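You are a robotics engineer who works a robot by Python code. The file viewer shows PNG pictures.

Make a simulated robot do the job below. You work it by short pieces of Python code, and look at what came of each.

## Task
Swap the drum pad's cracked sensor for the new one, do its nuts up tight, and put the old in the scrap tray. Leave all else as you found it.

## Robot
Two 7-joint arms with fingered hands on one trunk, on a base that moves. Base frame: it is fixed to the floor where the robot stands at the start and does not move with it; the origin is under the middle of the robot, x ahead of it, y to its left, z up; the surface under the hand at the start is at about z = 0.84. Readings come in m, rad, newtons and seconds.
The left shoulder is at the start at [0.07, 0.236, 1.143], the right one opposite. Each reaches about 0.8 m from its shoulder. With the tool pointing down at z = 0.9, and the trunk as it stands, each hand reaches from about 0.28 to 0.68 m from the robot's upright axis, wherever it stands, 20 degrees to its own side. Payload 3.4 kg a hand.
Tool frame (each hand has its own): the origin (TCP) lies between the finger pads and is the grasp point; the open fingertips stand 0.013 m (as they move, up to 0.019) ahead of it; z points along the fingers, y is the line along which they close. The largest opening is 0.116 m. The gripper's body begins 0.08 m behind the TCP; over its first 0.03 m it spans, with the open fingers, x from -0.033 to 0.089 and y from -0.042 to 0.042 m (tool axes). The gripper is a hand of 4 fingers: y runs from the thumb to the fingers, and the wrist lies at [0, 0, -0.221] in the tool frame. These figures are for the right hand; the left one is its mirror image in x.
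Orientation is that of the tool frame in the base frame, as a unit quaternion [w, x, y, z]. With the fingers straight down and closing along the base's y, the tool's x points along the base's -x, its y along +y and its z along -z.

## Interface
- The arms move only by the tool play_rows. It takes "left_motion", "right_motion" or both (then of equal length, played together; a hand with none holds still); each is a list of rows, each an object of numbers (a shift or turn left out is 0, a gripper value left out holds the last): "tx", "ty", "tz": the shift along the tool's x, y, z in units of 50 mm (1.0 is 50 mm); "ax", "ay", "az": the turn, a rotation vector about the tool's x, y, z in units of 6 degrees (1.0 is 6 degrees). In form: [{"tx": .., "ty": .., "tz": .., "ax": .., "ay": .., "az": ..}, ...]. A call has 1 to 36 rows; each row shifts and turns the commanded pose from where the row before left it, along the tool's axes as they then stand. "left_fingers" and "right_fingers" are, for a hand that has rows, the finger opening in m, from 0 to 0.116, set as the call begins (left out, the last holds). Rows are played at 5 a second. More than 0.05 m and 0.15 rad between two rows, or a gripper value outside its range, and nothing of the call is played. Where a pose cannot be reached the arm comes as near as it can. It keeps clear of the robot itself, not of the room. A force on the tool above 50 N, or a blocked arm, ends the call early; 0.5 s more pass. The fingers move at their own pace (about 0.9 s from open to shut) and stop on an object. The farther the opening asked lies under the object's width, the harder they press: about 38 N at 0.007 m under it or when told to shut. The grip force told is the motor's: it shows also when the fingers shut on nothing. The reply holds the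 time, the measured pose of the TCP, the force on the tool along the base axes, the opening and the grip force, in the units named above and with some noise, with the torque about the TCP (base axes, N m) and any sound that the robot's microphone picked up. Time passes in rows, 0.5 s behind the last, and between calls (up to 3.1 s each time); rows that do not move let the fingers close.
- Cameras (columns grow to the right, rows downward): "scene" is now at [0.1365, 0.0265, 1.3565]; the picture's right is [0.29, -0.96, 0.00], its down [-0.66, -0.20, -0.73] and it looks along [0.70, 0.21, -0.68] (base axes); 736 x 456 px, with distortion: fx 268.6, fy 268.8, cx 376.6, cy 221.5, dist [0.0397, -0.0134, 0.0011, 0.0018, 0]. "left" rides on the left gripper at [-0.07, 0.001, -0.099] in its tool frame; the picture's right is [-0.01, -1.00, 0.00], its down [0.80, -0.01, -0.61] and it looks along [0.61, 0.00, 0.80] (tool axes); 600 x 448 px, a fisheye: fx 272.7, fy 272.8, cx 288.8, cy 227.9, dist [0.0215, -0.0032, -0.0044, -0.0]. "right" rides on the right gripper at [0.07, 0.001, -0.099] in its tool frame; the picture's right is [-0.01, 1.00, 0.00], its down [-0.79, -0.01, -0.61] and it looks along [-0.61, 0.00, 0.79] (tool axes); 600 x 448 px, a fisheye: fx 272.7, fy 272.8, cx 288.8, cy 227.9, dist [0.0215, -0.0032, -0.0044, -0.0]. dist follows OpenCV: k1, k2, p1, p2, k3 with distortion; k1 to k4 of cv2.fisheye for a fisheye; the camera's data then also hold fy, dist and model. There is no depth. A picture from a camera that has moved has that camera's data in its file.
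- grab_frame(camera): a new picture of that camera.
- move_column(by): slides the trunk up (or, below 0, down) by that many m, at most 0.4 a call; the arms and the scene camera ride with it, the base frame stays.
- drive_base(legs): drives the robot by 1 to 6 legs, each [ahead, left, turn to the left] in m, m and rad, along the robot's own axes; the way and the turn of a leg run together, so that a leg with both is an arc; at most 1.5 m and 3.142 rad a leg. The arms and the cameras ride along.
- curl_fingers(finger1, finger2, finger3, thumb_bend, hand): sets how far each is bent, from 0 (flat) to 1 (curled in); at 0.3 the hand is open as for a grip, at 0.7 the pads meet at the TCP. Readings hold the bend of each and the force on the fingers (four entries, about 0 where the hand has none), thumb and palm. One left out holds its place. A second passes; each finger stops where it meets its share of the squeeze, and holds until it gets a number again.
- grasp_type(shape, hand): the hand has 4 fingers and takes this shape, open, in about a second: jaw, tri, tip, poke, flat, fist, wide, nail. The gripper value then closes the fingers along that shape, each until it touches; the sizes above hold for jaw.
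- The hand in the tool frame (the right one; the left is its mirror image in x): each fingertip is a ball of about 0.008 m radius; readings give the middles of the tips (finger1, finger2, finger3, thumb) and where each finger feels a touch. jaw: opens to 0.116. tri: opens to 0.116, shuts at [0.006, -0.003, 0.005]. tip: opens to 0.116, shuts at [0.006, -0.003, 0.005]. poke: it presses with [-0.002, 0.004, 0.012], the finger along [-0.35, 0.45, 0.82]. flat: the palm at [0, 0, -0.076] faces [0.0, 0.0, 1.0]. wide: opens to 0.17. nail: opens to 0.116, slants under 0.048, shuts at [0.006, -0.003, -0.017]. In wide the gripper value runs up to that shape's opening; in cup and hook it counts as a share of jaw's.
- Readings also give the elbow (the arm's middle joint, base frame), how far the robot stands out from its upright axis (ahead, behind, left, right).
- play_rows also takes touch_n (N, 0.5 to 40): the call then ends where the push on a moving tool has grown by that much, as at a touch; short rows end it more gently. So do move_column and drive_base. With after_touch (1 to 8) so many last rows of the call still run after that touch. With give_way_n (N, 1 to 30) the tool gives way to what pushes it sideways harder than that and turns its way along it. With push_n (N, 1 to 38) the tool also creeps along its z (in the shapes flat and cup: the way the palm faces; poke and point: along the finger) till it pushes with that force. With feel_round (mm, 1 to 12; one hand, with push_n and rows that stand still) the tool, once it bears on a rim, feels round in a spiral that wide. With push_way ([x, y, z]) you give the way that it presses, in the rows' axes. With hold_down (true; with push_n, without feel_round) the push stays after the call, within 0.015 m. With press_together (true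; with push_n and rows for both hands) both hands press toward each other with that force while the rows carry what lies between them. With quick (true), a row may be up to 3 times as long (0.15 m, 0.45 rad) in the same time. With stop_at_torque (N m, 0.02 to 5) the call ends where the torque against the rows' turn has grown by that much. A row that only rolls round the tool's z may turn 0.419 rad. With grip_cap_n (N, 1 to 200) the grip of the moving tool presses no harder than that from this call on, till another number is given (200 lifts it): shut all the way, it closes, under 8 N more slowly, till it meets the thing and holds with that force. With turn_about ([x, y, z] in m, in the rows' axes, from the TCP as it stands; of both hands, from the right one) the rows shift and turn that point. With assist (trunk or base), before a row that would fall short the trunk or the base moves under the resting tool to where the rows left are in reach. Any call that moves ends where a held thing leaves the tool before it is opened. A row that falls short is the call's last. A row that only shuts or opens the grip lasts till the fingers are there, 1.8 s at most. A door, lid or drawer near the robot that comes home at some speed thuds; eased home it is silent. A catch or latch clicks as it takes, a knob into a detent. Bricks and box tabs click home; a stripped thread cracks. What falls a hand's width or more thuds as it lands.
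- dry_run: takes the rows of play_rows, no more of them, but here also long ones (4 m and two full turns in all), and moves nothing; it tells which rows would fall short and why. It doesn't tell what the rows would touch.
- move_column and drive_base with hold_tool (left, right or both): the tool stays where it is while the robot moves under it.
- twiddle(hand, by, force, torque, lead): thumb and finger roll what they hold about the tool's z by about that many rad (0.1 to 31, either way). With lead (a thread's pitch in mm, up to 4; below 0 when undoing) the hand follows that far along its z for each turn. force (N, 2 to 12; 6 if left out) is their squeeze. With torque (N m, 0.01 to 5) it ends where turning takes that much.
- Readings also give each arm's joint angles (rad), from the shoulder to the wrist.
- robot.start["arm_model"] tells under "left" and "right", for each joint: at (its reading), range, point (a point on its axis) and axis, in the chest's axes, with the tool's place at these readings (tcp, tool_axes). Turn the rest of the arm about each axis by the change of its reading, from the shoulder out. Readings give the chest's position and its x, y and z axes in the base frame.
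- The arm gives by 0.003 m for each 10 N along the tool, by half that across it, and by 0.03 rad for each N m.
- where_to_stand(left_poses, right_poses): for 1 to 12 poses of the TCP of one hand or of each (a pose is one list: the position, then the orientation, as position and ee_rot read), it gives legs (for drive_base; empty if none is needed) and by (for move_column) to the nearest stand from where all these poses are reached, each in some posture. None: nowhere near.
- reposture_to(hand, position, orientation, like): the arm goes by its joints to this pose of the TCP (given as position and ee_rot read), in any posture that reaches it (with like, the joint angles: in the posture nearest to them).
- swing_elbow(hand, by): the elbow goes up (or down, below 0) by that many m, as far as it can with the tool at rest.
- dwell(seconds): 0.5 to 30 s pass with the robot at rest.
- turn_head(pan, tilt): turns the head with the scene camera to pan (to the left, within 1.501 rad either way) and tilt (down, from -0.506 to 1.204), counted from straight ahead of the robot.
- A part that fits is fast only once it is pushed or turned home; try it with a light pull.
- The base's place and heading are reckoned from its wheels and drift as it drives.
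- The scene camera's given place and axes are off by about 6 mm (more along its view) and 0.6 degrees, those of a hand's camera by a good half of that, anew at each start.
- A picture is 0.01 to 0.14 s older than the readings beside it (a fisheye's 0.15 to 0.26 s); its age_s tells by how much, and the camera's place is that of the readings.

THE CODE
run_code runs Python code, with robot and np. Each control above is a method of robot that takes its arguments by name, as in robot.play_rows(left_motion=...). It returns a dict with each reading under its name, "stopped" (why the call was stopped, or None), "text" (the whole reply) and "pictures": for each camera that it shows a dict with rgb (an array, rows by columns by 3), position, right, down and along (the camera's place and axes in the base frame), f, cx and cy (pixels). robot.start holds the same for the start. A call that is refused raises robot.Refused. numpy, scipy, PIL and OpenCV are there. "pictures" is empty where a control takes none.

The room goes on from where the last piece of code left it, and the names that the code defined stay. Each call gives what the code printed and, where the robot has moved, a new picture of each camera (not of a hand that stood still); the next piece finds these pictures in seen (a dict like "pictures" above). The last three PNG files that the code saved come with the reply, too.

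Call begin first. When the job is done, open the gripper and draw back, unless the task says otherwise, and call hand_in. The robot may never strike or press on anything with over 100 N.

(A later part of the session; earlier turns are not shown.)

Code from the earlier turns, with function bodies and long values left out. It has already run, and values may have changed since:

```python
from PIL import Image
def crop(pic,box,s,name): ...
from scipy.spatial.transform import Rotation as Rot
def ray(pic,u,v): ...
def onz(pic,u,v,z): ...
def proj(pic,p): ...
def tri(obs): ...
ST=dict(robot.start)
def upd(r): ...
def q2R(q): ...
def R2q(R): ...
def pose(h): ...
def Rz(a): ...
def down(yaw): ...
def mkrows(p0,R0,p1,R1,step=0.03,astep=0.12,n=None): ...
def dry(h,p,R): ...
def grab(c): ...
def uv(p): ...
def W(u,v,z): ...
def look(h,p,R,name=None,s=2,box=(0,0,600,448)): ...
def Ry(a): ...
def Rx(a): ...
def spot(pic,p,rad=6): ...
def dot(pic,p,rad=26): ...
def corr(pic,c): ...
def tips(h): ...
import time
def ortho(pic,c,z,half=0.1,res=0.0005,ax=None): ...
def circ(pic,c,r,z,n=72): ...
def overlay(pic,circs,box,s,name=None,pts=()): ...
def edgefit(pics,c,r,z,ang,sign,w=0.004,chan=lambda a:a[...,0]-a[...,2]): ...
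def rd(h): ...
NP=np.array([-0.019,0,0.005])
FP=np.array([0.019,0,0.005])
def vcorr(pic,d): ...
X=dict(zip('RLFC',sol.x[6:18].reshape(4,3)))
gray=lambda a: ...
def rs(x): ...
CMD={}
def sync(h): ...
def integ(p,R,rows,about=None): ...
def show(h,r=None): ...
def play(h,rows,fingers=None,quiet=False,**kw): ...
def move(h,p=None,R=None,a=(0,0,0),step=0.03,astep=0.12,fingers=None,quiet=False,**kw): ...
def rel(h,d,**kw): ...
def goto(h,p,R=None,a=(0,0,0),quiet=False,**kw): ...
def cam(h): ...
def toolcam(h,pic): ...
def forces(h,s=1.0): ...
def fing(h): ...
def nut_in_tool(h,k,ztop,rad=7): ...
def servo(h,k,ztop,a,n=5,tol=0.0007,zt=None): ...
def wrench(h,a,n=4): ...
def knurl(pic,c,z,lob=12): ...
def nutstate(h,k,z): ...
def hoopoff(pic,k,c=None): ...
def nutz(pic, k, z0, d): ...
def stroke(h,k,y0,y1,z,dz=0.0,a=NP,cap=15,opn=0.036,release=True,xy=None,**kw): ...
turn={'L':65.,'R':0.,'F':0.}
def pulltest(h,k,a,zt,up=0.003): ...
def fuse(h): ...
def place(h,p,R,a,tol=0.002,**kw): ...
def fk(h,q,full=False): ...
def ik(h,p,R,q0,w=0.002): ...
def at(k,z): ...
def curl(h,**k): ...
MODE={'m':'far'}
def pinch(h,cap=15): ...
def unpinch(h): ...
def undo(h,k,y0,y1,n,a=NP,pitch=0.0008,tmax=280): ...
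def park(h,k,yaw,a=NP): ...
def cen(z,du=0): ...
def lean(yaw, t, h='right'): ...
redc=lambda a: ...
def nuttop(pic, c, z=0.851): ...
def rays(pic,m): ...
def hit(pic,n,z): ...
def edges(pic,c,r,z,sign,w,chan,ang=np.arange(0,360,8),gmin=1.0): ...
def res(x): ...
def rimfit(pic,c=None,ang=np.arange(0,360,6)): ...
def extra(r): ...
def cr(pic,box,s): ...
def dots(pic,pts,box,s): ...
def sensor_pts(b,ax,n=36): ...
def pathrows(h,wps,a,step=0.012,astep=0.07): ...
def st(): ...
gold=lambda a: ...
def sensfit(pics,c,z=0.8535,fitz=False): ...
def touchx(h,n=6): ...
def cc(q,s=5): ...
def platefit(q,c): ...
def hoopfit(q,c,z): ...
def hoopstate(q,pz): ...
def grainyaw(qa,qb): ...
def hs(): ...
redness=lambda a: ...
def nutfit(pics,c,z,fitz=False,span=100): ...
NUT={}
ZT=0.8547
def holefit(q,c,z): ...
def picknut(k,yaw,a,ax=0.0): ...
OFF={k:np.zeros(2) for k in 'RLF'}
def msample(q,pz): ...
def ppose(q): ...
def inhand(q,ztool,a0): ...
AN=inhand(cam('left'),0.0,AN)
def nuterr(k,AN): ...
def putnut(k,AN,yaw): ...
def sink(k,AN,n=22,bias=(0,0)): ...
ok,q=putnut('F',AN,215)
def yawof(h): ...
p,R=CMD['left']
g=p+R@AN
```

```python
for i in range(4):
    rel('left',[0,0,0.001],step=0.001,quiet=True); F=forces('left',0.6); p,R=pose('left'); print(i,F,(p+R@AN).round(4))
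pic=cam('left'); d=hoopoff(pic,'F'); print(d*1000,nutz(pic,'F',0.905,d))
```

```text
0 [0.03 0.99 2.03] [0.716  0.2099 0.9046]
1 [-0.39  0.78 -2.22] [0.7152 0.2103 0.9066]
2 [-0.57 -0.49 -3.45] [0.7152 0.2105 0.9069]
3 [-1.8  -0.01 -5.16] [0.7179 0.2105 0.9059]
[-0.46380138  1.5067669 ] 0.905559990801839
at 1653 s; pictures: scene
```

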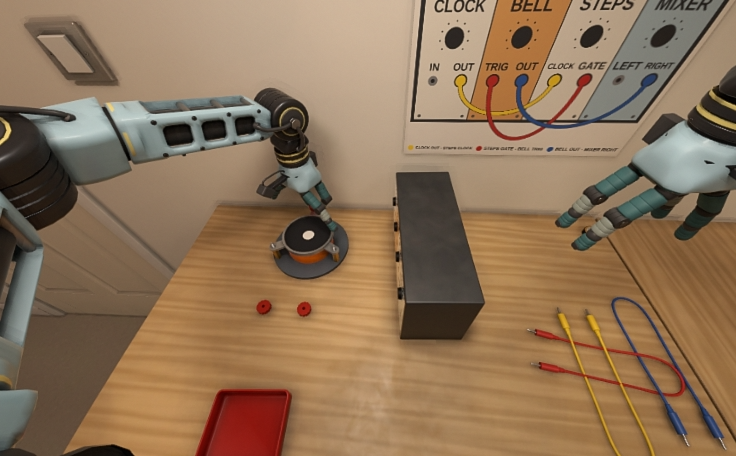

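```python
rel('left',[0,0,-0.0025],step=0.002,quiet=True); print(forces('left',0.5)); unpinch('left')
done={'F':55.0,'L':0.0,'R':0.0}; TL={'F':[],'L':[],'R':[]}
def doup(h,k,y0,y1,n,a,pitch=0.0008,tmax=260,tlim=0.075,nw=4):
    t0=time.time()
    for i in range(n):
        zn=0.905-pitch*done[k]/360; z=zn-0.0045; dz=pitch*(y1-y0)/360
        e,F0=place(h,at(k,z),down(y0),a)
        pinch(h)
        r=move(h,at(k,z+dz),down(y1),a=a,quiet=True,astep=0.1,stop_at_torque=0.15); extra(r)
        if r.get('stopped') or 'short' in r['text']: print('STOPPED',r.get('stopped')); return False
        done[k]+=y0-y1
        F,T=wrench(h,a,nw); TL[k].append((done[k],T[2]))
        print(f"{k} done {done[k]:.0f} e={(e*1000).round(1)} F={F.round(1)} Tz={T[2]:.3f} out={ST['stands out'][0]} ff={ST[h+'_finger forces']}")
        if T[2]>tlim: return False
        unpinch(h)
        if time.time()-t0>tmax: break
    return True
doup('left','F',220,160,4,FP)
pic=cam('left'); d=hoopoff(pic,'F'); print(d*1000,nutz(pic,'F',0.905,d))
```

```text
[-2.22  0.63 -0.87]
F done 115 e=[-0.3  0.2  1. ] F=[-3.8  0.6  0.1] Tz=0.028 out=0.601 ff=[0.0, 12.0, 11.4, 0.0, 0.1, 0.0]
F done 175 e=[0.8 1.6 0.6] F=[-0.5 -1.3  0.1] Tz=0.018 out=0.601 ff=[0.0, 12.4, 11.0, 0.0, 0.0, 0.0]
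F done 235 e=[-0.4 -0.2 -0.1] F=[-3.5 -0.4 -0.1] Tz=0.042 out=0.601 ff=[0.1, 12.1, 10.7, 0.2, 0.0, 0.1]
F done 295 e=[1.2 0.1 0.8] F=[-1.6  0.6 -0. ] Tz=0.032 out=0.601 ff=[0.1, 12.1, 12.2, 0.0, 0.1, 0.0]
[-0.23870892  0.61658141] 0.9048725944191796
at 1694 s; pictures: scene
```

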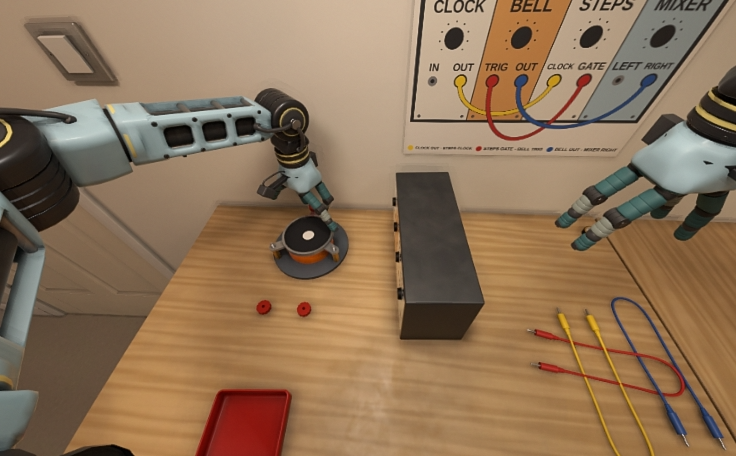

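```python
doup('left','F',220,160,8,FP)
pic=cam('left'); d=hoopoff(pic,'F'); print(d*1000,nutz(pic,'F',0.904,d))
Image.fromarray(pic['rgb'][170:300,220:360]).resize((840,780),Image.BICUBIC).save('a.png')
```

```text
F done 355 e=[-1.  -0.   1.3] F=[-4.3  0.9  0.1] Tz=0.041 out=0.601 ff=[0.0, 12.0, 11.8, 0.0, 0.1, 0.0]
F done 415 e=[ 0.8 -0.6  0.8] F=[-0.9 -1.5  0. ] Tz=0.010 out=0.601 ff=[0.0, 12.6, 10.8, 0.0, 0.0, 0.1]
F done 475 e=[0.6 1.7 1.1] F=[-0.9  0.9  0.7] Tz=0.017 out=0.601 ff=[0.0, 11.8, 12.4, 0.0, 0.0, 0.0]
F done 535 e=[0.5 0.4 0.1] F=[-0.7 -1.8 -0.1] Tz=0.032 out=0.601 ff=[0.1, 12.4, 10.0, 0.0, 0.0, 0.0]
F done 595 e=[1.4 1.3 2. ] F=[ 3.6 -0.   0.2] Tz=0.040 out=0.601 ff=[0.1, 11.0, 12.1, 0.1, 0.0, 0.0]
F done 655 e=[0.4 1.  0.9] F=[-0.1  1.4  0.8] Tz=0.022 out=0.6 ff=[0.0, 11.4, 12.7, 0.0, 0.0, 0.1]
F done 715 e=[ 0.5 -0.1  0.3] F=[-0.9  1.6 -0.1] Tz=0.017 out=0.601 ff=[0.0, 10.3, 11.9, 0.0, 0.0, 0.1]
F done 775 e=[-0.4 -0.1 -0.2] F=[-1.3  1.2 -0.2] Tz=0.029 out=0.6 ff=[0.1, 11.0, 11.5, 0.0, 0.0, 0.0]
[-0.75590551  0.63668268] 0.903596373047427
at 1775 s; pictures: scene, a.png
```

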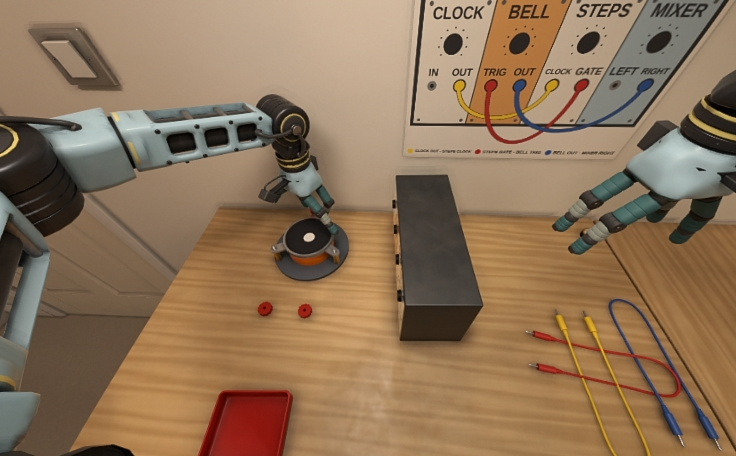

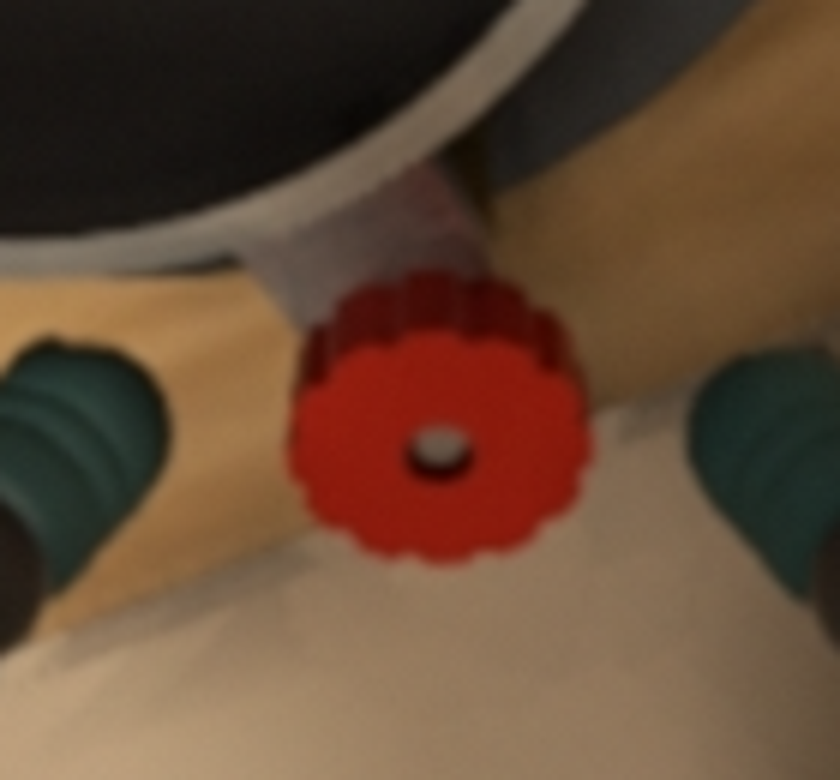

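```python
rel('left',[0,0,0.03],step=0.008,quiet=True); rel('left',[0,0,0.03],step=0.015,quiet=True)
goto('left',[0.55,0.18,0.97],down(130),step=0.025,quiet=True)
r=upd(robot.grasp_type(shape='tip',hand='left')); MODE['m']='near'
play('left',[{}]*4,fingers=0.036,grip_cap_n=15,quiet=True); fing('left'); print(ST['left_fingertips'])
goto('left',[NUT['R'][0],NUT['R'][1],0.92],down(90),a=NP)
```

```text
tips [[-0.019, 0.0259, 0.0044], [0.0192, 0.0253, 0.0043], [0.0192, -0.0262, 0.0051], [-0.0197, -0.0258, 0.005]] ff [0.1, 0.0, 0.1, 0.1, 0.0, 0.0] bend [0.58, 0.58, 0.58, 0.58] {'left_touch': [None, [0.0181, 0.0128, 0.0038], [0.0185, -0.0125, 0.0039], None]}
[[-0.019, 0.0259, 0.0044], [0.0192, 0.0253, 0.0043], [0.0192, -0.0262, 0.0051], [-0.0197, -0.0258, 0.005]]
at [0.4994 0.1554 0.9202] err [0.3 0.3 0.2] Traceback (most recent call last):
  File "code96", line 5, in <module>
    goto('left',[NUT['R'][0],NUT['R'][1],0.92],down(90),a=NP)
    ~~~~^^^^^^^^^^^^^^^^^^^^^^^^^^^^^^^^^^^^^^^^^^^^^^^^^^^^^
  File "code18", line 52, in goto
    if not quiet: print('at',(p0+R0@np.array(a,float)).round(4),'err',((p0+R0@np.array(a,float)-p)*1000).round(1),end=' '); show(h)
                                                                                                                            ~~~~^^^
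  File "code18", line 22, in show
    s=f"{h} t={ST['time_s']} p={p.round(4)} yaw={yawof(R):.1f} z={R[:2,2].round(3)} F={ST[h+'_force']} T={ST[h+'_torque']} open={ST[h+'_opening']} g={ST[h+'_grasp_force']}"
                                                 ~~~~~^^^
  File "code92", line 2, in yawof
    R=CMD[h][1]
      ~~~^^^
TypeError: unhashable type: 'numpy.ndarray'
at 1788 s; pictures: scene, left
```

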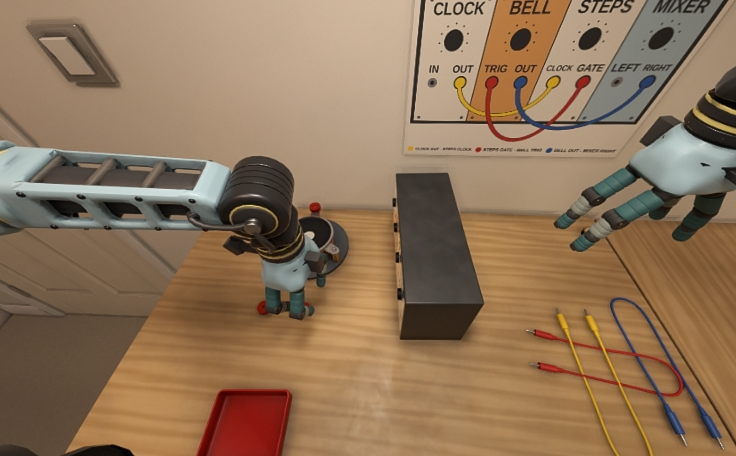

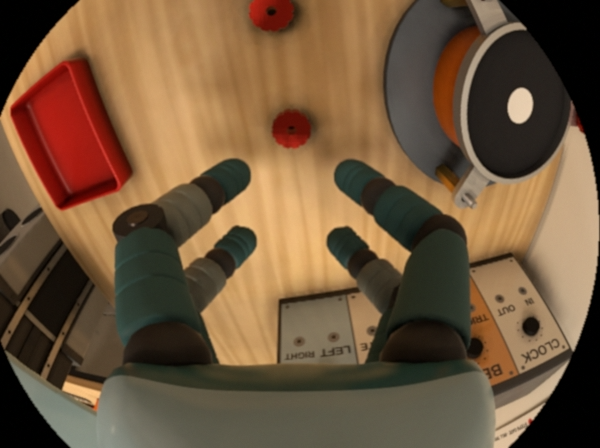

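```python
def yawof(R): return np.degrees(np.arctan2(-R[1,0],-R[0,0]))
show('left')
def picknut2(k,yaw,a):
    c=NUT[k]; ZG=0.8505
    goto('left',[c[0],c[1],0.885],down(yaw),a=a,quiet=True); q=cam('left'); c=holefit(q,c,ZT); print(c.round(4),nutfit([q],c,ZT,span=70).round(4))
    goto('left',[c[0],c[1],0.860],a=a,step=0.01,quiet=True); goto('left',[c[0],c[1],ZG],a=a,step=0.003,quiet=True)
    for i in range(6):
        E=[]
        for j in range(3):
            q=cam('left'); c=holefit(q,c,ZT); p,R=ppose(q); E.append(np.r_[c,ZG]-(p+R@a))
        e=np.median(E,0); et=R.T@e; rd('left'); print(c.round(4),(et*1000).round(1),ST['left_mean force'])
        if abs(et[0])<0.0006 and abs(et[1])<0.0012 and abs(et[2])<0.001: break
        rel('left',0.8*e,quiet=True); rd('left')
    pinch('left'); rd('left'); q1=cam('left'); print('top in tool',inhand(q1,0.0008,a).round(4),ST['left_mean force'])
    rel('left',[0,0,0.006],step=0.002,quiet=True); rd('left'); fing('left'); q2=cam('left')
    return [q,q1,q2]
qs=picknut2('R',90,NP)
Image.fromarray(np.hstack([q['rgb'][100:300,190:390] for q in qs])).resize((1500,500),Image.BICUBIC).save('a.png')
```

```text
left t=1787.7 p=[0.4994 0.1364 0.9252] yaw=90.2 z=[0.006 0.   ] F=[-0.2, -0.7, 0.3] T=[0.01, 0.02, -0.02] open=0.0352 g=0.0
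[0.4997 0.1562] [0.5    0.1567 0.8547 0.0127]
[0.4975 0.1645] [-9.8  4.7 -0.7] [0.26, -0.05, 0.28]
[0.4796 0.1679] [-2.9 10.9  2.2] [0.04, 0.1, 0.03]
[0.4864 0.1674] [-1.2  2.4 -1.5] [-0.16, -0.15, -0.11]
[0.4838 0.167 ] [1.1 2.2 1. ] [0.01, 0.17, 0.15]
[0.4837 0.1656] [0.3 1.2 0.8] [-0.18, 0.03, -0.21]
Traceback (most recent call last):
  File "code97", line 17, in <module>
    qs=picknut2('R',90,NP)
  File "code97", line 14, in picknut2
    pinch('left'); rd('left'); q1=cam('left'); print('top in tool',inhand(q1,0.0008,a).round(4),ST['left_mean force'])
    ~~~~~^^^^^^^^
  File "code39", line 12, in pinch
    raise RuntimeError('no pinch '+str(ff))
RuntimeError: no pinch [0.0, 0.0, 0.0, 0.0, 0.0, 0.0]
at 1806 s; pictures: scene, left
```

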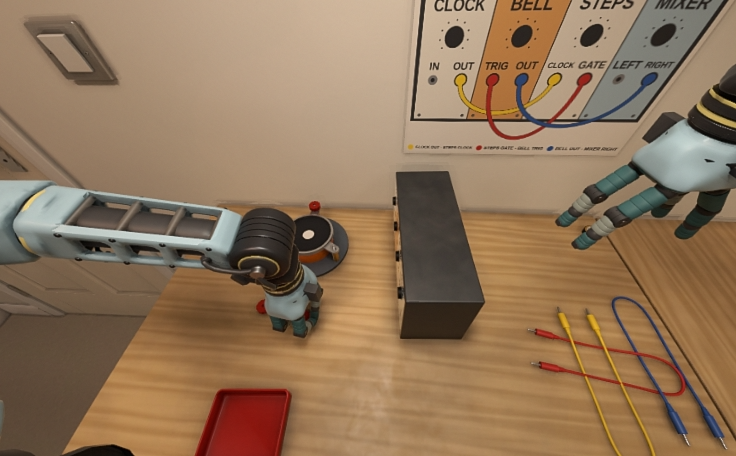

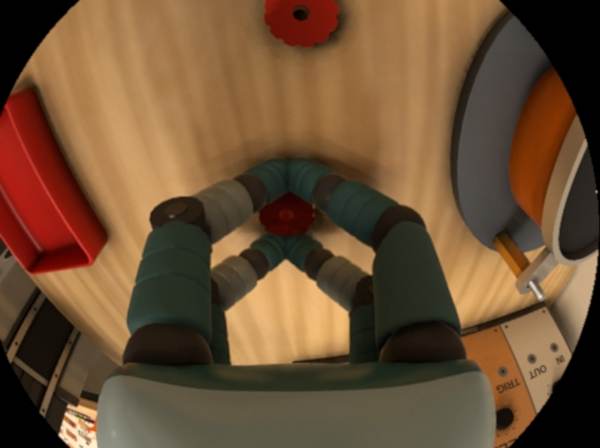

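```python
q1=cam('left')
play('left',[{}]*4,fingers=0.05,quiet=True); q2=cam('left')
rel('left',[0,0,0.035],step=0.008,quiet=True); rd('left'); q3=cam('left')
Image.fromarray(np.hstack([q['rgb'][100:300,190:390] for q in (q1,q2,q3)])).resize((1500,500),Image.BICUBIC).save('a.png')
show('left')
```

```text
left t=1810.2 p=[0.4842 0.1497 0.8887] yaw=90.2 z=[0.006 0.   ] F=[-0.8, 0.4, 0.3] T=[0.0, 0.01, -0.03] open=0.0496 g=0.1
at 1810 s; pictures: scene, left, a.png
```

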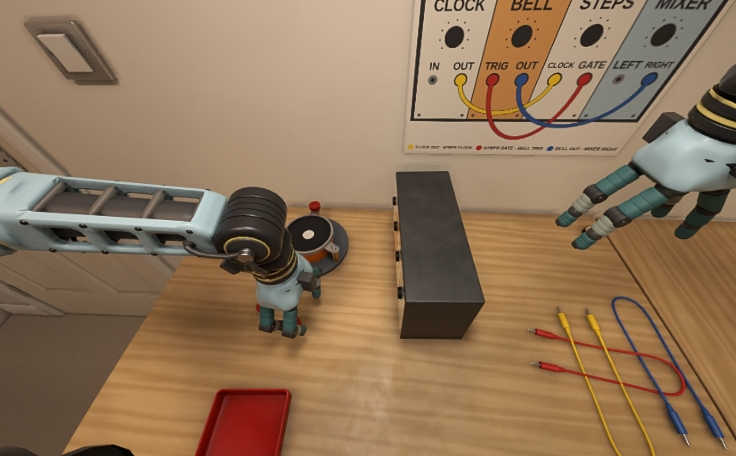

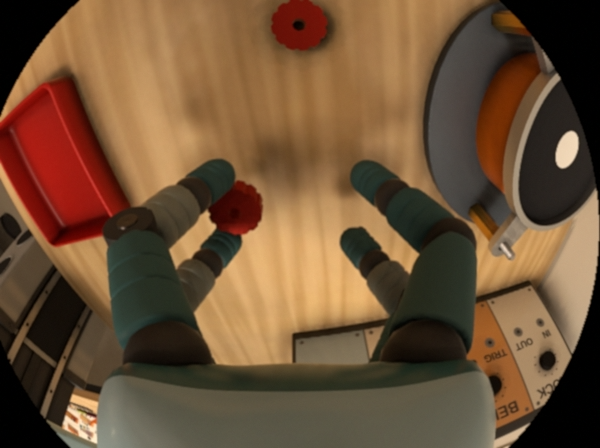

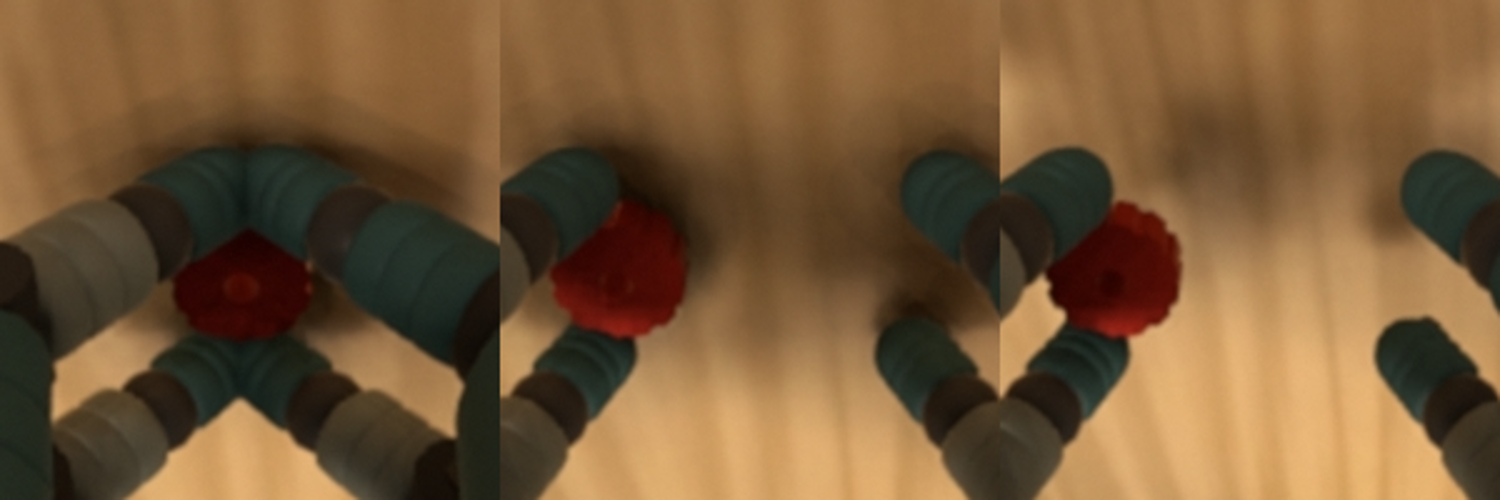

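```python
rel('left',[0,0,-0.028],step=0.005,quiet=True); rd('left'); print(ST['left_mean force'],ST['left_finger forces'],ST['left_touch'])
for i in range(7):
    rel('left',[0,0,-0.001],step=0.001,quiet=True); F=forces('left',0.5); print(pose('left')[0].round(4),F,ST['left_finger forces'])
    if F[2]>0.8: break
q=cam('left'); fing('left')
Image.fromarray(q['rgb'][130:290,170:330]).resize((800,800),Image.BICUBIC).save('a.png')
```

```text
[-0.12, 0.02, 0.35] [0.7, 0.8, 0.0, 0.0, 0.0, 0.0] [[-0.0126, 0.0308, 0.0044], [0.0121, 0.0321, 0.0023], None, None]
[0.4839 0.1473 0.8594] [-0.35 -0.05  0.18] [0.6, 0.8, 0.0, 0.0, 0.0, 0.0]
[0.4824 0.1475 0.8593] [-0.05 -0.24  0.12] [0.5, 0.7, 0.0, 0.0, 0.1, 0.0]
[0.4822 0.148  0.8589] [-0.06 -0.15 -0.24] [0.6, 0.6, 0.1, 0.1, 0.1, 0.0]
[0.4845 0.149  0.8567] [-0.2   0.28 -0.38] [0.5, 0.6, 0.1, 0.0, 0.0, 0.0]
[0.4839 0.1482 0.8566] [-0.24  0.28  0.25] [0.6, 0.6, 0.0, 0.0, 0.0, 0.1]
[0.4819 0.1493 0.8554] [ 0.21  0.31 -0.1 ] [0.6, 0.6, 0.0, 0.1, 0.0, 0.0]
[0.4827 0.1473 0.8543] [0.15 0.07 0.07] [0.5, 0.6, 0.1, 0.1, 0.1, 0.0]
   tips [[-0.0191, 0.0323, 0.0049], [0.019, 0.0332, 0.0037], [0.0193, -0.0331, 0.0045], [-0.0191, -0.0334, 0.0044]] ff [0.5, 0.6, 0.1, 0.1, 0.1, 0.0] bend [0.53, 0.53, 0.53, 0.53] {'left_touch': [[-0.0119, 0.0311, 0.0029], [0.0123, 0.0305, 0.0039], None, None]}
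at 1824 s; pictures: scene, left, a.png
```

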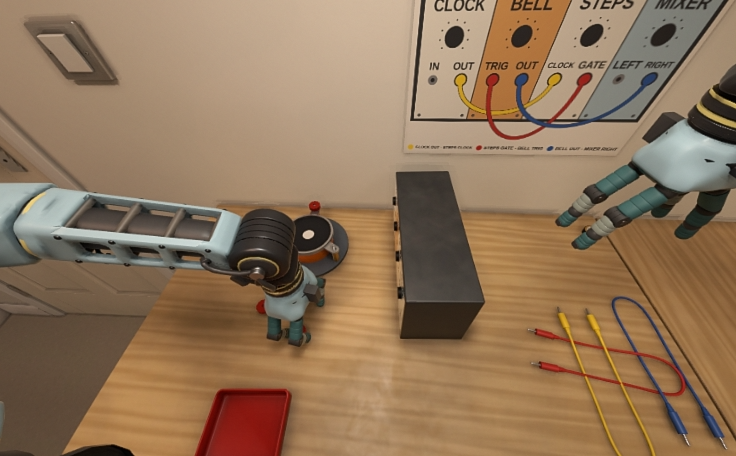

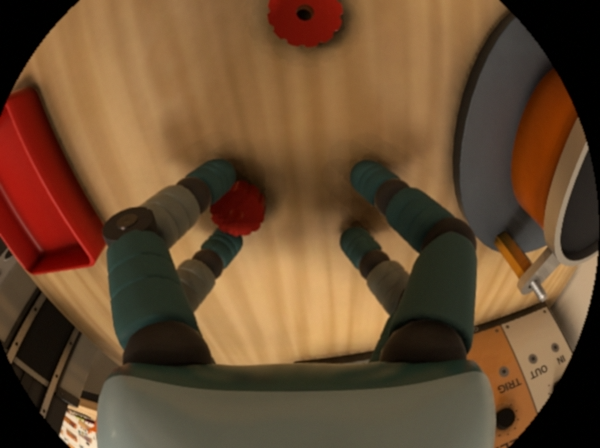

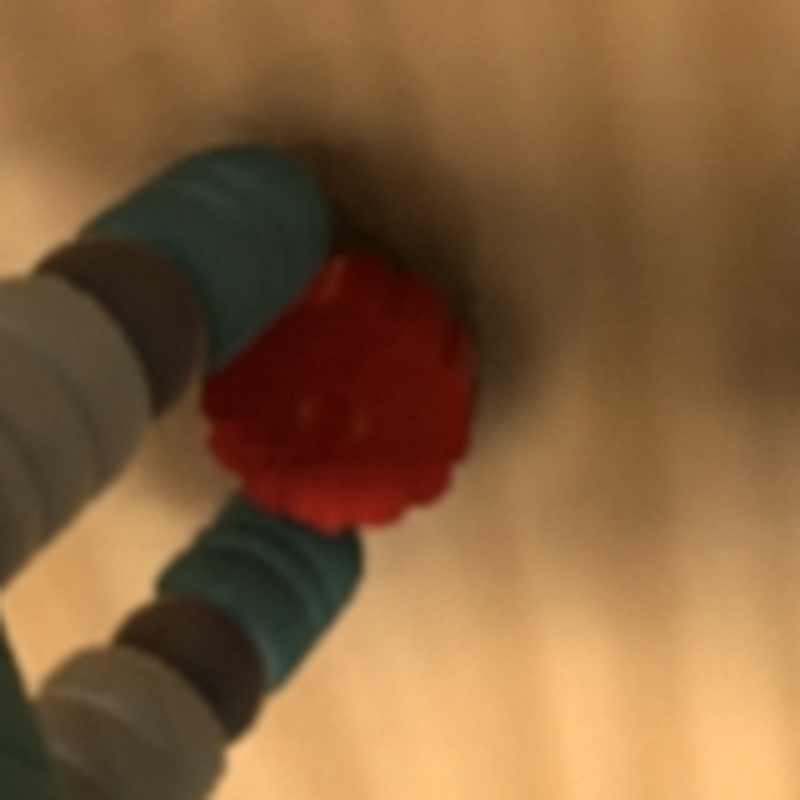

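```python
rel('left',[0,0,0.0007],step=0.001,quiet=True)
qs=[]
for b1,b2 in ((0.57,0.49),(0.61,0.45),(0.65,0.40)):
    curl('left',finger1=b1,finger2=b2); fing('left'); print(ST['left_force']); qs.append(cam('left'))
Image.fromarray(np.hstack([q['rgb'][120:300,160:340] for q in qs])).resize((1500,500),Image.BICUBIC).save('a.png')
```

```text
tips [[-0.019, 0.0276, 0.0037], [0.0192, 0.0396, 0.0052], [0.0193, -0.0331, 0.0045], [-0.0191, -0.0334, 0.0044]] ff [0.0, 0.0, 0.0, 0.0, 0.0, 0.0] bend [0.56, 0.49, 0.53, 0.53] {'left_touch': [[-0.0114, 0.0311, 0.0048], [0.0111, 0.0309, 0.0052], None, None]}
[-0.1, 0.0, -0.1]
   tips [[-0.0187, 0.022, 0.0043], [0.0199, 0.0444, 0.005], [0.0193, -0.0331, 0.0045], [-0.0191, -0.0334, 0.0044]] ff [0.0, 0.0, 0.0, 0.0, 0.0, 0.1] bend [0.61, 0.45, 0.53, 0.53] {'left_touch': [[-0.0114, 0.0311, 0.0048], [0.0111, 0.0309, 0.0052], None, None]}
[-0.6, 0.1, 0.3]
   tips [[-0.0192, 0.015, 0.0051], [0.0188, 0.0511, 0.0049], [0.0193, -0.0331, 0.0045], [-0.0191, -0.0334, 0.0044]] ff [0.0, 0.1, 0.1, 0.0, 0.0, 0.1] bend [0.65, 0.4, 0.53, 0.53] {'left_touch': [[-0.0114, 0.0311, 0.0048], [0.0111, 0.0309, 0.0052], None, None]}
[0.0, 0.9, 0.4]
at 1827 s; pictures: scene, left, a.png
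```

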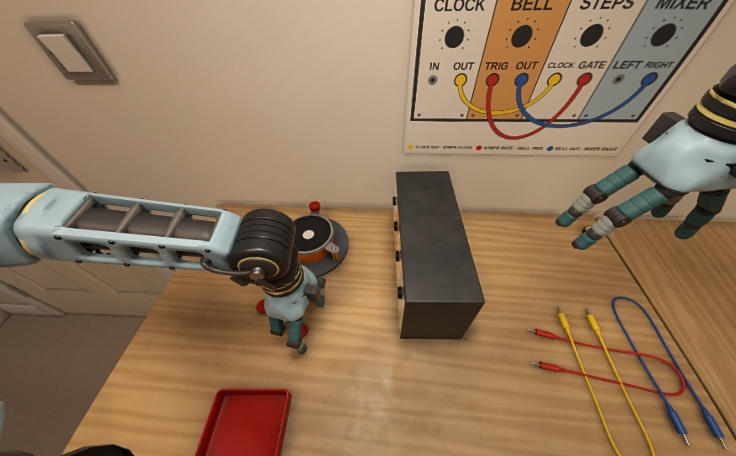

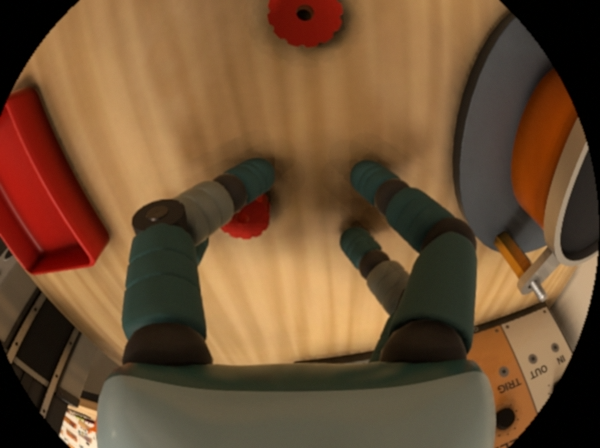

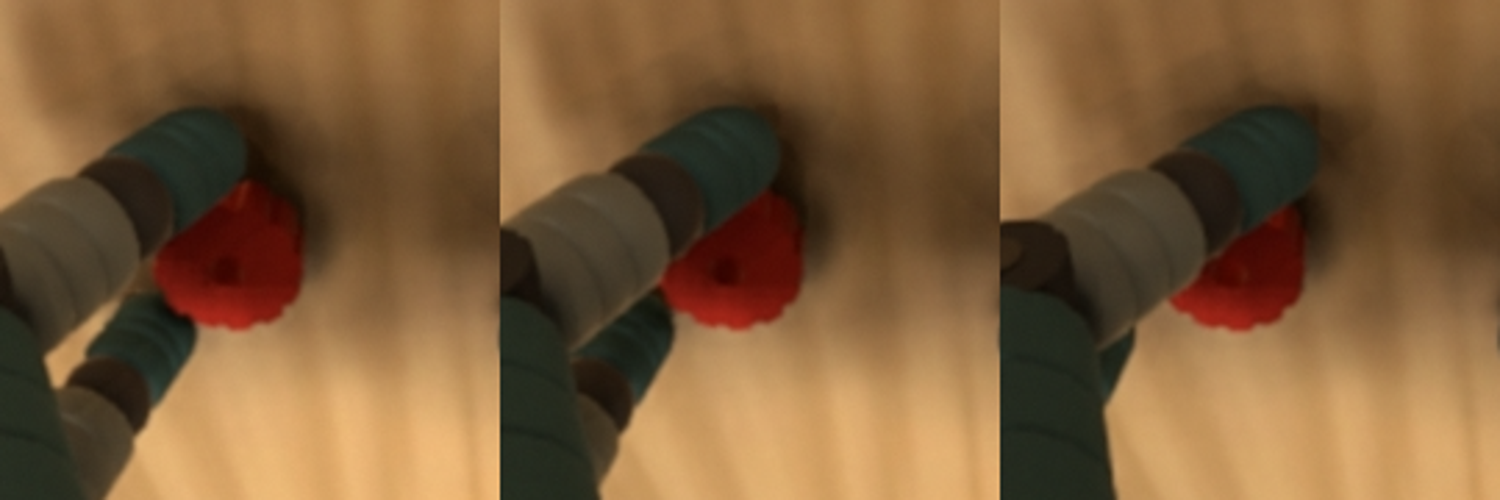

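```python
rel('left',[0,0.001*0,0.012],step=0.003,quiet=True); rel('left',[0,0,0.03],step=0.008,quiet=True); fing('left')
r=upd(robot.grasp_type(shape='tip',hand='left')); play('left',[{}]*4,fingers=0.036,quiet=True)
p,R=pose('left'); g=p+R@np.array([0,0.028,0]); print(g)
goto('left',[g[0],g[1],0.895],down(90),a=NP,quiet=True); q=cam('left')
c=onz(q,*spot(q,[g[0],g[1],ZT],8),ZT); print(c,nutfit([q],g[:2],ZT,span=70))
Image.fromarray(q['rgb'][80:240,210:370]).resize((800,800),Image.BICUBIC).save('a.png')
```

```text
tips [[-0.0192, 0.015, 0.0051], [0.0195, 0.0514, 0.0038], [0.0193, -0.0331, 0.0045], [-0.0191, -0.0334, 0.0044]] ff [0.0, 0.0, 0.0, 0.1, 0.1, 0.1] bend [0.65, 0.4, 0.53, 0.53] {'left_touch': [[-0.0114, 0.0311, 0.0048], [0.0111, 0.0309, 0.0052], None, None]}
[0.45590056 0.14712079 0.89674159]
[0.45700672 0.14522632 0.8547    ] [0.45928969 0.14538814 0.85470001 0.01253933]
at 1834 s; pictures: scene, left, a.png
```

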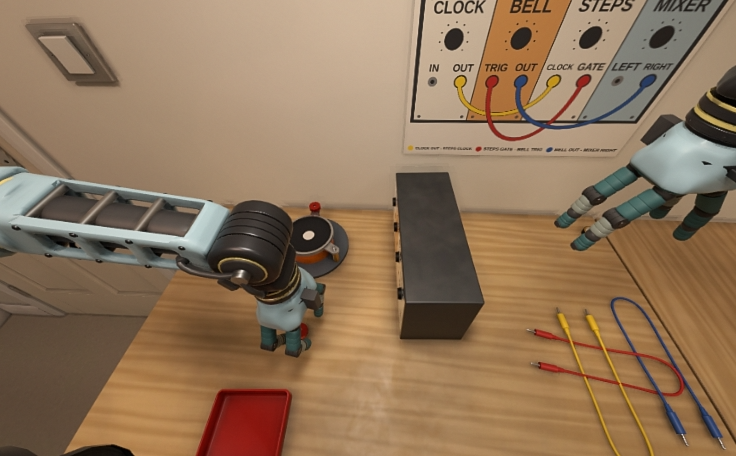

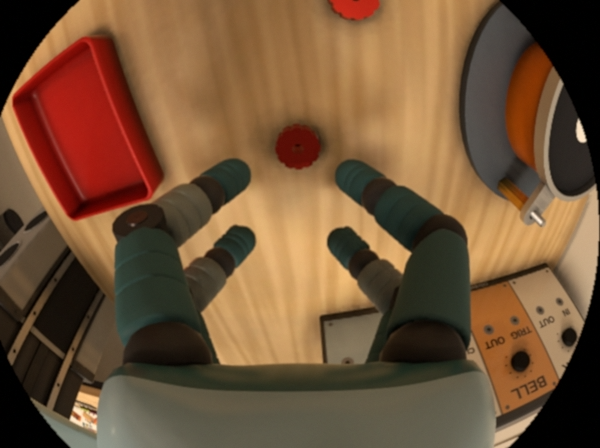

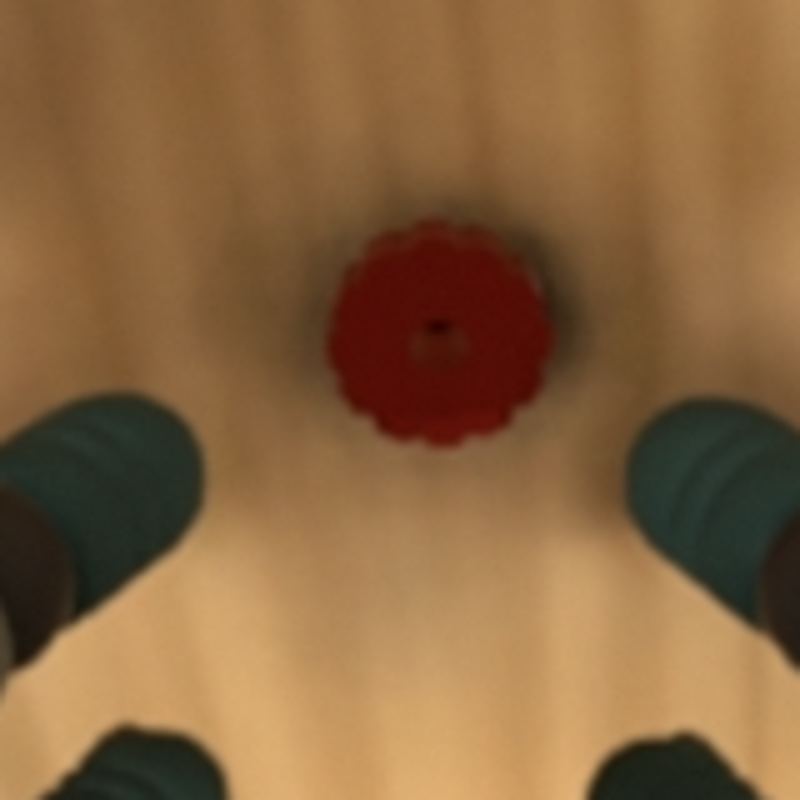

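```python
def rimerr(c,a,ZG,n=3):
    E=[]
    for j in range(n):
        q=cam('left'); x=nutfit([q],c,ZT,span=70); p,R=ppose(q); E.append(np.r_[x[:2],ZG]-(p+R@a))
    return np.median(E,0),x,q,R
def approach(k,yaw,a):
    c=NUT[k]; ZG=0.8505
    goto('left',[c[0],c[1],0.880],down(yaw),a=a,quiet=True); e,x,q,R=rimerr(c,a,0.880); print(x.round(4),(e*1000).round(1))
    assert np.linalg.norm(e)<0.006
    rel('left',e+[0,0,-0.016],step=0.008,quiet=True); c=x[:2]
    e,x,q,R=rimerr(c,a,0.864); print(x.round(4),(e*1000).round(1)); assert np.linalg.norm(e)<0.004
    rel('left',0.8*e+[0,0,-0.0135],step=0.003,quiet=True)
    for i in range(3):
        e,x,q,R=rimerr(c,a,ZG); et=R.T@e; rd('left'); print(x.round(4),(et*1000).round(1),ST['left_mean force'])
        assert np.linalg.norm(e)<0.003
        if abs(et[0])<0.0006 and abs(et[1])<0.0012 and abs(et[2])<0.001: break
        rel('left',0.8*e,quiet=True)
    NUT[k]=x[:2]
    return q,x
NUT['R']=np.array([0.4593,0.1454])
q,x=approach('R',90,NP)
im=Image.fromarray(q['rgb'][120:260,220:360]).resize((840,840),Image.BICUBIC)
from PIL import ImageDraw
d=ImageDraw.Draw(im)
t=np.radians(np.arange(0,360,10))
for rr in (0.0126,0.0028):
    for m in proj(q,np.stack([x[0]+rr*np.cos(t),x[1]+rr*np.sin(t),ZT+0*t],1)):
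        u,v=(m[0]-220+0.5)*6,(m[1]-120+0.5)*6; d.ellipse([u-2,v-2,u+2,v+2],fill=(0,255,0))
im.save('a.png')
```

```text
[0.4601 0.1451 0.8547 0.0126] [0.7 0.1 1.2]
[0.4597 0.1467 0.8547 0.0126] [-1.2  0.5  0.3]
[0.4593 0.1452 0.8547 0.0126] [-0.2  0.4  1.4] [0.08, -0.1, -0.16]
[0.4608 0.1453 0.8547 0.0128] [ 0.3 -1.1  1.3] [-0.16, -0.11, 0.08]
[0.4603 0.1449 0.8547 0.0126] [-0.7 -0.7 -1.9] [-0.09, 0.01, 0.31]
at 1842 s; pictures: scene, left, a.png
```

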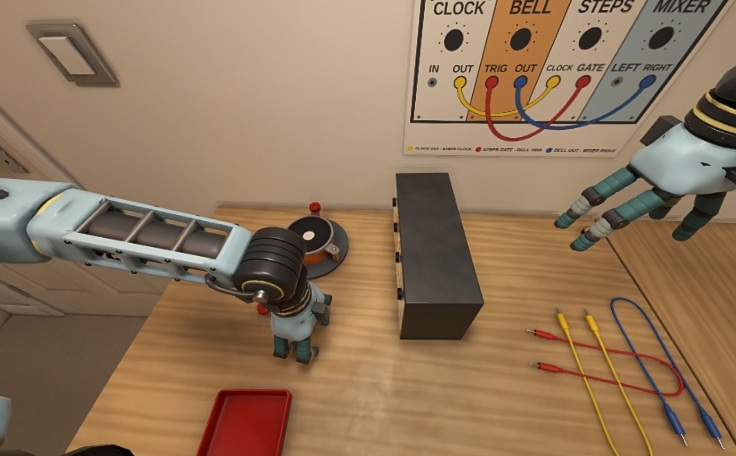

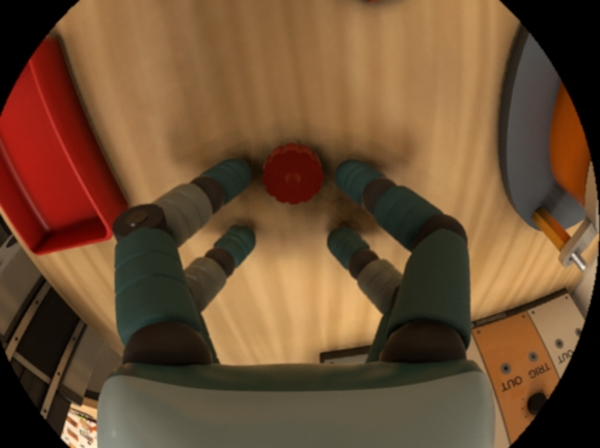

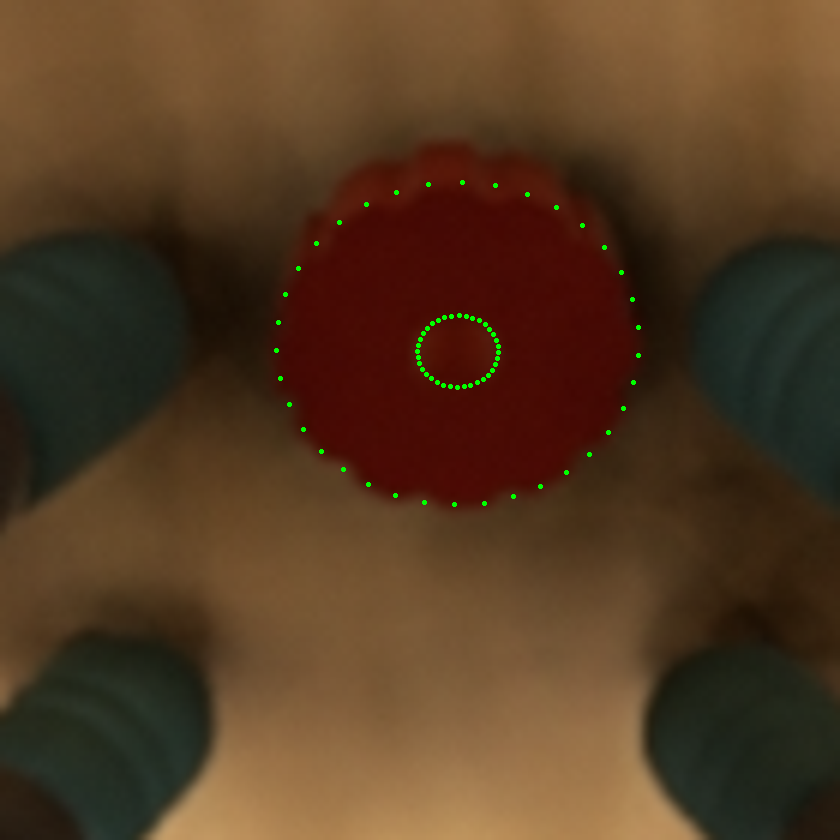

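```python
def toolnut(q,zt):
    # nut-top centre in tool frame given its tool z
    p,R=ppose(q); g=p+R@np.r_[NPx,0,zt]; x=nutfit([q],g[:2],g[2],span=70); return R.T@(x[:3]-p),x[3]
NPx=-0.019
Z=[]
for i in range(5):
    forces('left',0.5); p,R=pose('left'); Z.append((p+R@NP)[2])
print(np.round(Z,4),(CMD['left'][0]+CMD['left'][1]@NP).round(4))
zt=0.005-(ZT-np.median(Z)); q=cam('left'); t,rr=toolnut(q,zt); print(zt,t.round(4),rr)
R=CMD['left'][1]; d=R@np.array([t[0]-NP[0],t[1],0])+[0,0,0.8505-np.median(Z)]; print(d*1000)
rel('left',d,quiet=True); rd('left'); q=cam('left'); print(toolnut(q,0.0008))
pinch('left'); rd('left'); fing('left'); q1=cam('left'); print(toolnut(q1,0.0008),ST['left_mean force'])
rel('left',[0,0,0.006],step=0.002,quiet=True); rd('left'); fing('left'); q2=cam('left'); print(toolnut(q2,0.0008))
Image.fromarray(np.hstack([q['rgb'][110:250,220:360] for q in (q,q1,q2)])).resize((1500,500),Image.BICUBIC).save('a.png')
```

```text
[0.8508 0.8507 0.8507 0.8507 0.8507] [0.46   0.1464 0.8512]
0.001026923996426894 [-0.0187  0.0004  0.001 ] 0.012813687199247968
[-0.3909168  -0.25926295 -0.22670865]
(array([-0.01920623,  0.00127127,  0.00080527]), np.float64(0.012723172990431028))
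   tips [[-0.0194, 0.0189, 0.0045], [0.0192, 0.0035, 0.0043], [0.0184, -0.006, 0.0037], [-0.0191, -0.0158, 0.0026]] ff [12.8, 0.0, 0.1, 0.0, 12.8, 0.1] bend [0.63, 0.72, 0.71, 0.63] {'left_touch': [[-0.0199, 0.014, 0.0036], None, None, [-0.0188, -0.0113, 0.0029]]}
(array([-0.01787343,  0.00162245,  0.00080711]), np.float64(0.012708221028283052)) [0.16, -0.09, -0.1]
   tips [[-0.0194, 0.0189, 0.0045], [0.0192, 0.0035, 0.0043], [0.0184, -0.006, 0.0037], [-0.0191, -0.0158, 0.0026]] ff [12.8, 0.0, 0.0, 0.1, 12.9, 0.0] bend [0.63, 0.72, 0.71, 0.63] {'left_touch': [[-0.0194, 0.0137, 0.0035], None, None, [-0.0188, -0.0111, 0.0034]]}
(array([-0.01790264,  0.00164801,  0.00080874]), np.float64(0.012588080385946715))
at 1849 s; pictures: scene, left, a.png
```

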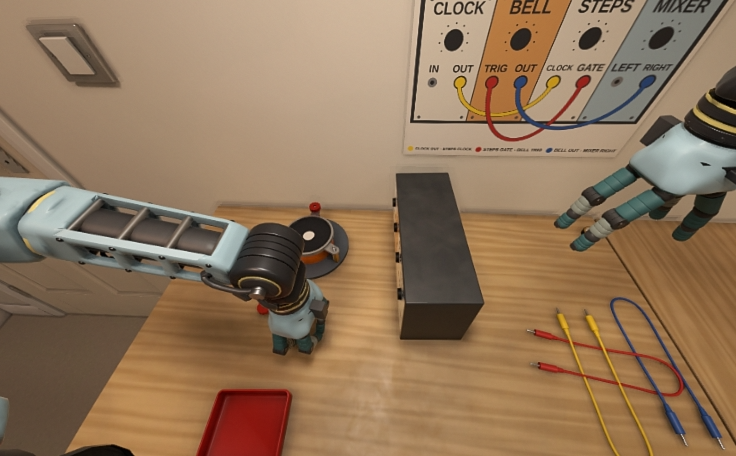

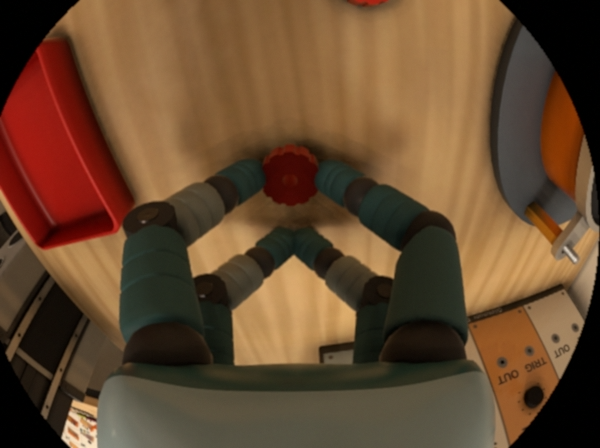

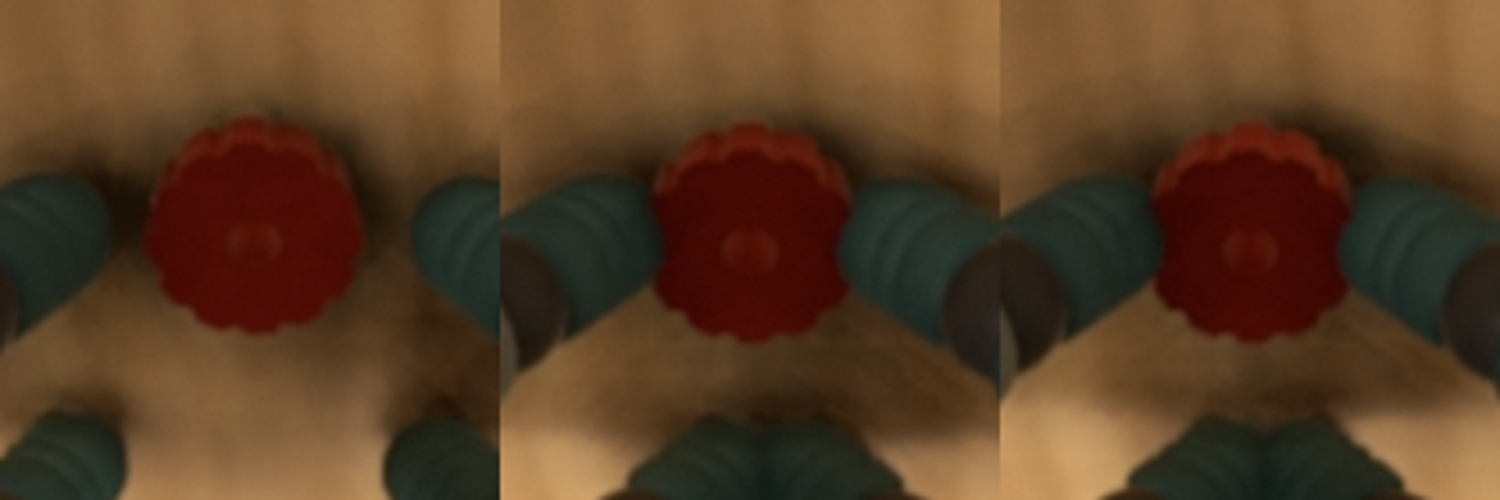

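```python
rel('left',[0,0,0.08],step=0.012,quiet=True); rd('left')
goto('left',at('R',0.945),down(100),a=NP,step=0.015,quiet=True); rd('left'); fing('left')
q=cam('left'); AN,rr=toolnut(q,0.0); print(AN,rr)
try: print(inhand(q,0.0,NP))
except Exception as e: print(e)
print(hoopoff(q,'R')*1000)
Image.fromarray(q['rgb'][80:260,200:380]).resize((900,900),Image.BICUBIC).save('a.png')
```

```text
tips [[-0.0194, 0.0189, 0.0045], [0.0192, 0.0035, 0.0043], [0.0184, -0.006, 0.0037], [-0.0191, -0.0158, 0.0026]] ff [12.8, 0.0, 0.1, 0.1, 12.6, 0.0] bend [0.63, 0.72, 0.71, 0.63] {'left_touch': [[-0.0187, 0.0147, 0.0042], None, None, [-0.019, -0.0109, 0.0038]]}
[-1.87987482e-02  1.78638880e-03 -7.38587744e-06] 0.012430066306787729
[-1.82651465e-02  2.15586861e-03 -9.06207318e-06]
[1.3191747  0.32139282]
at 1857 s; pictures: scene, left, a.png
```

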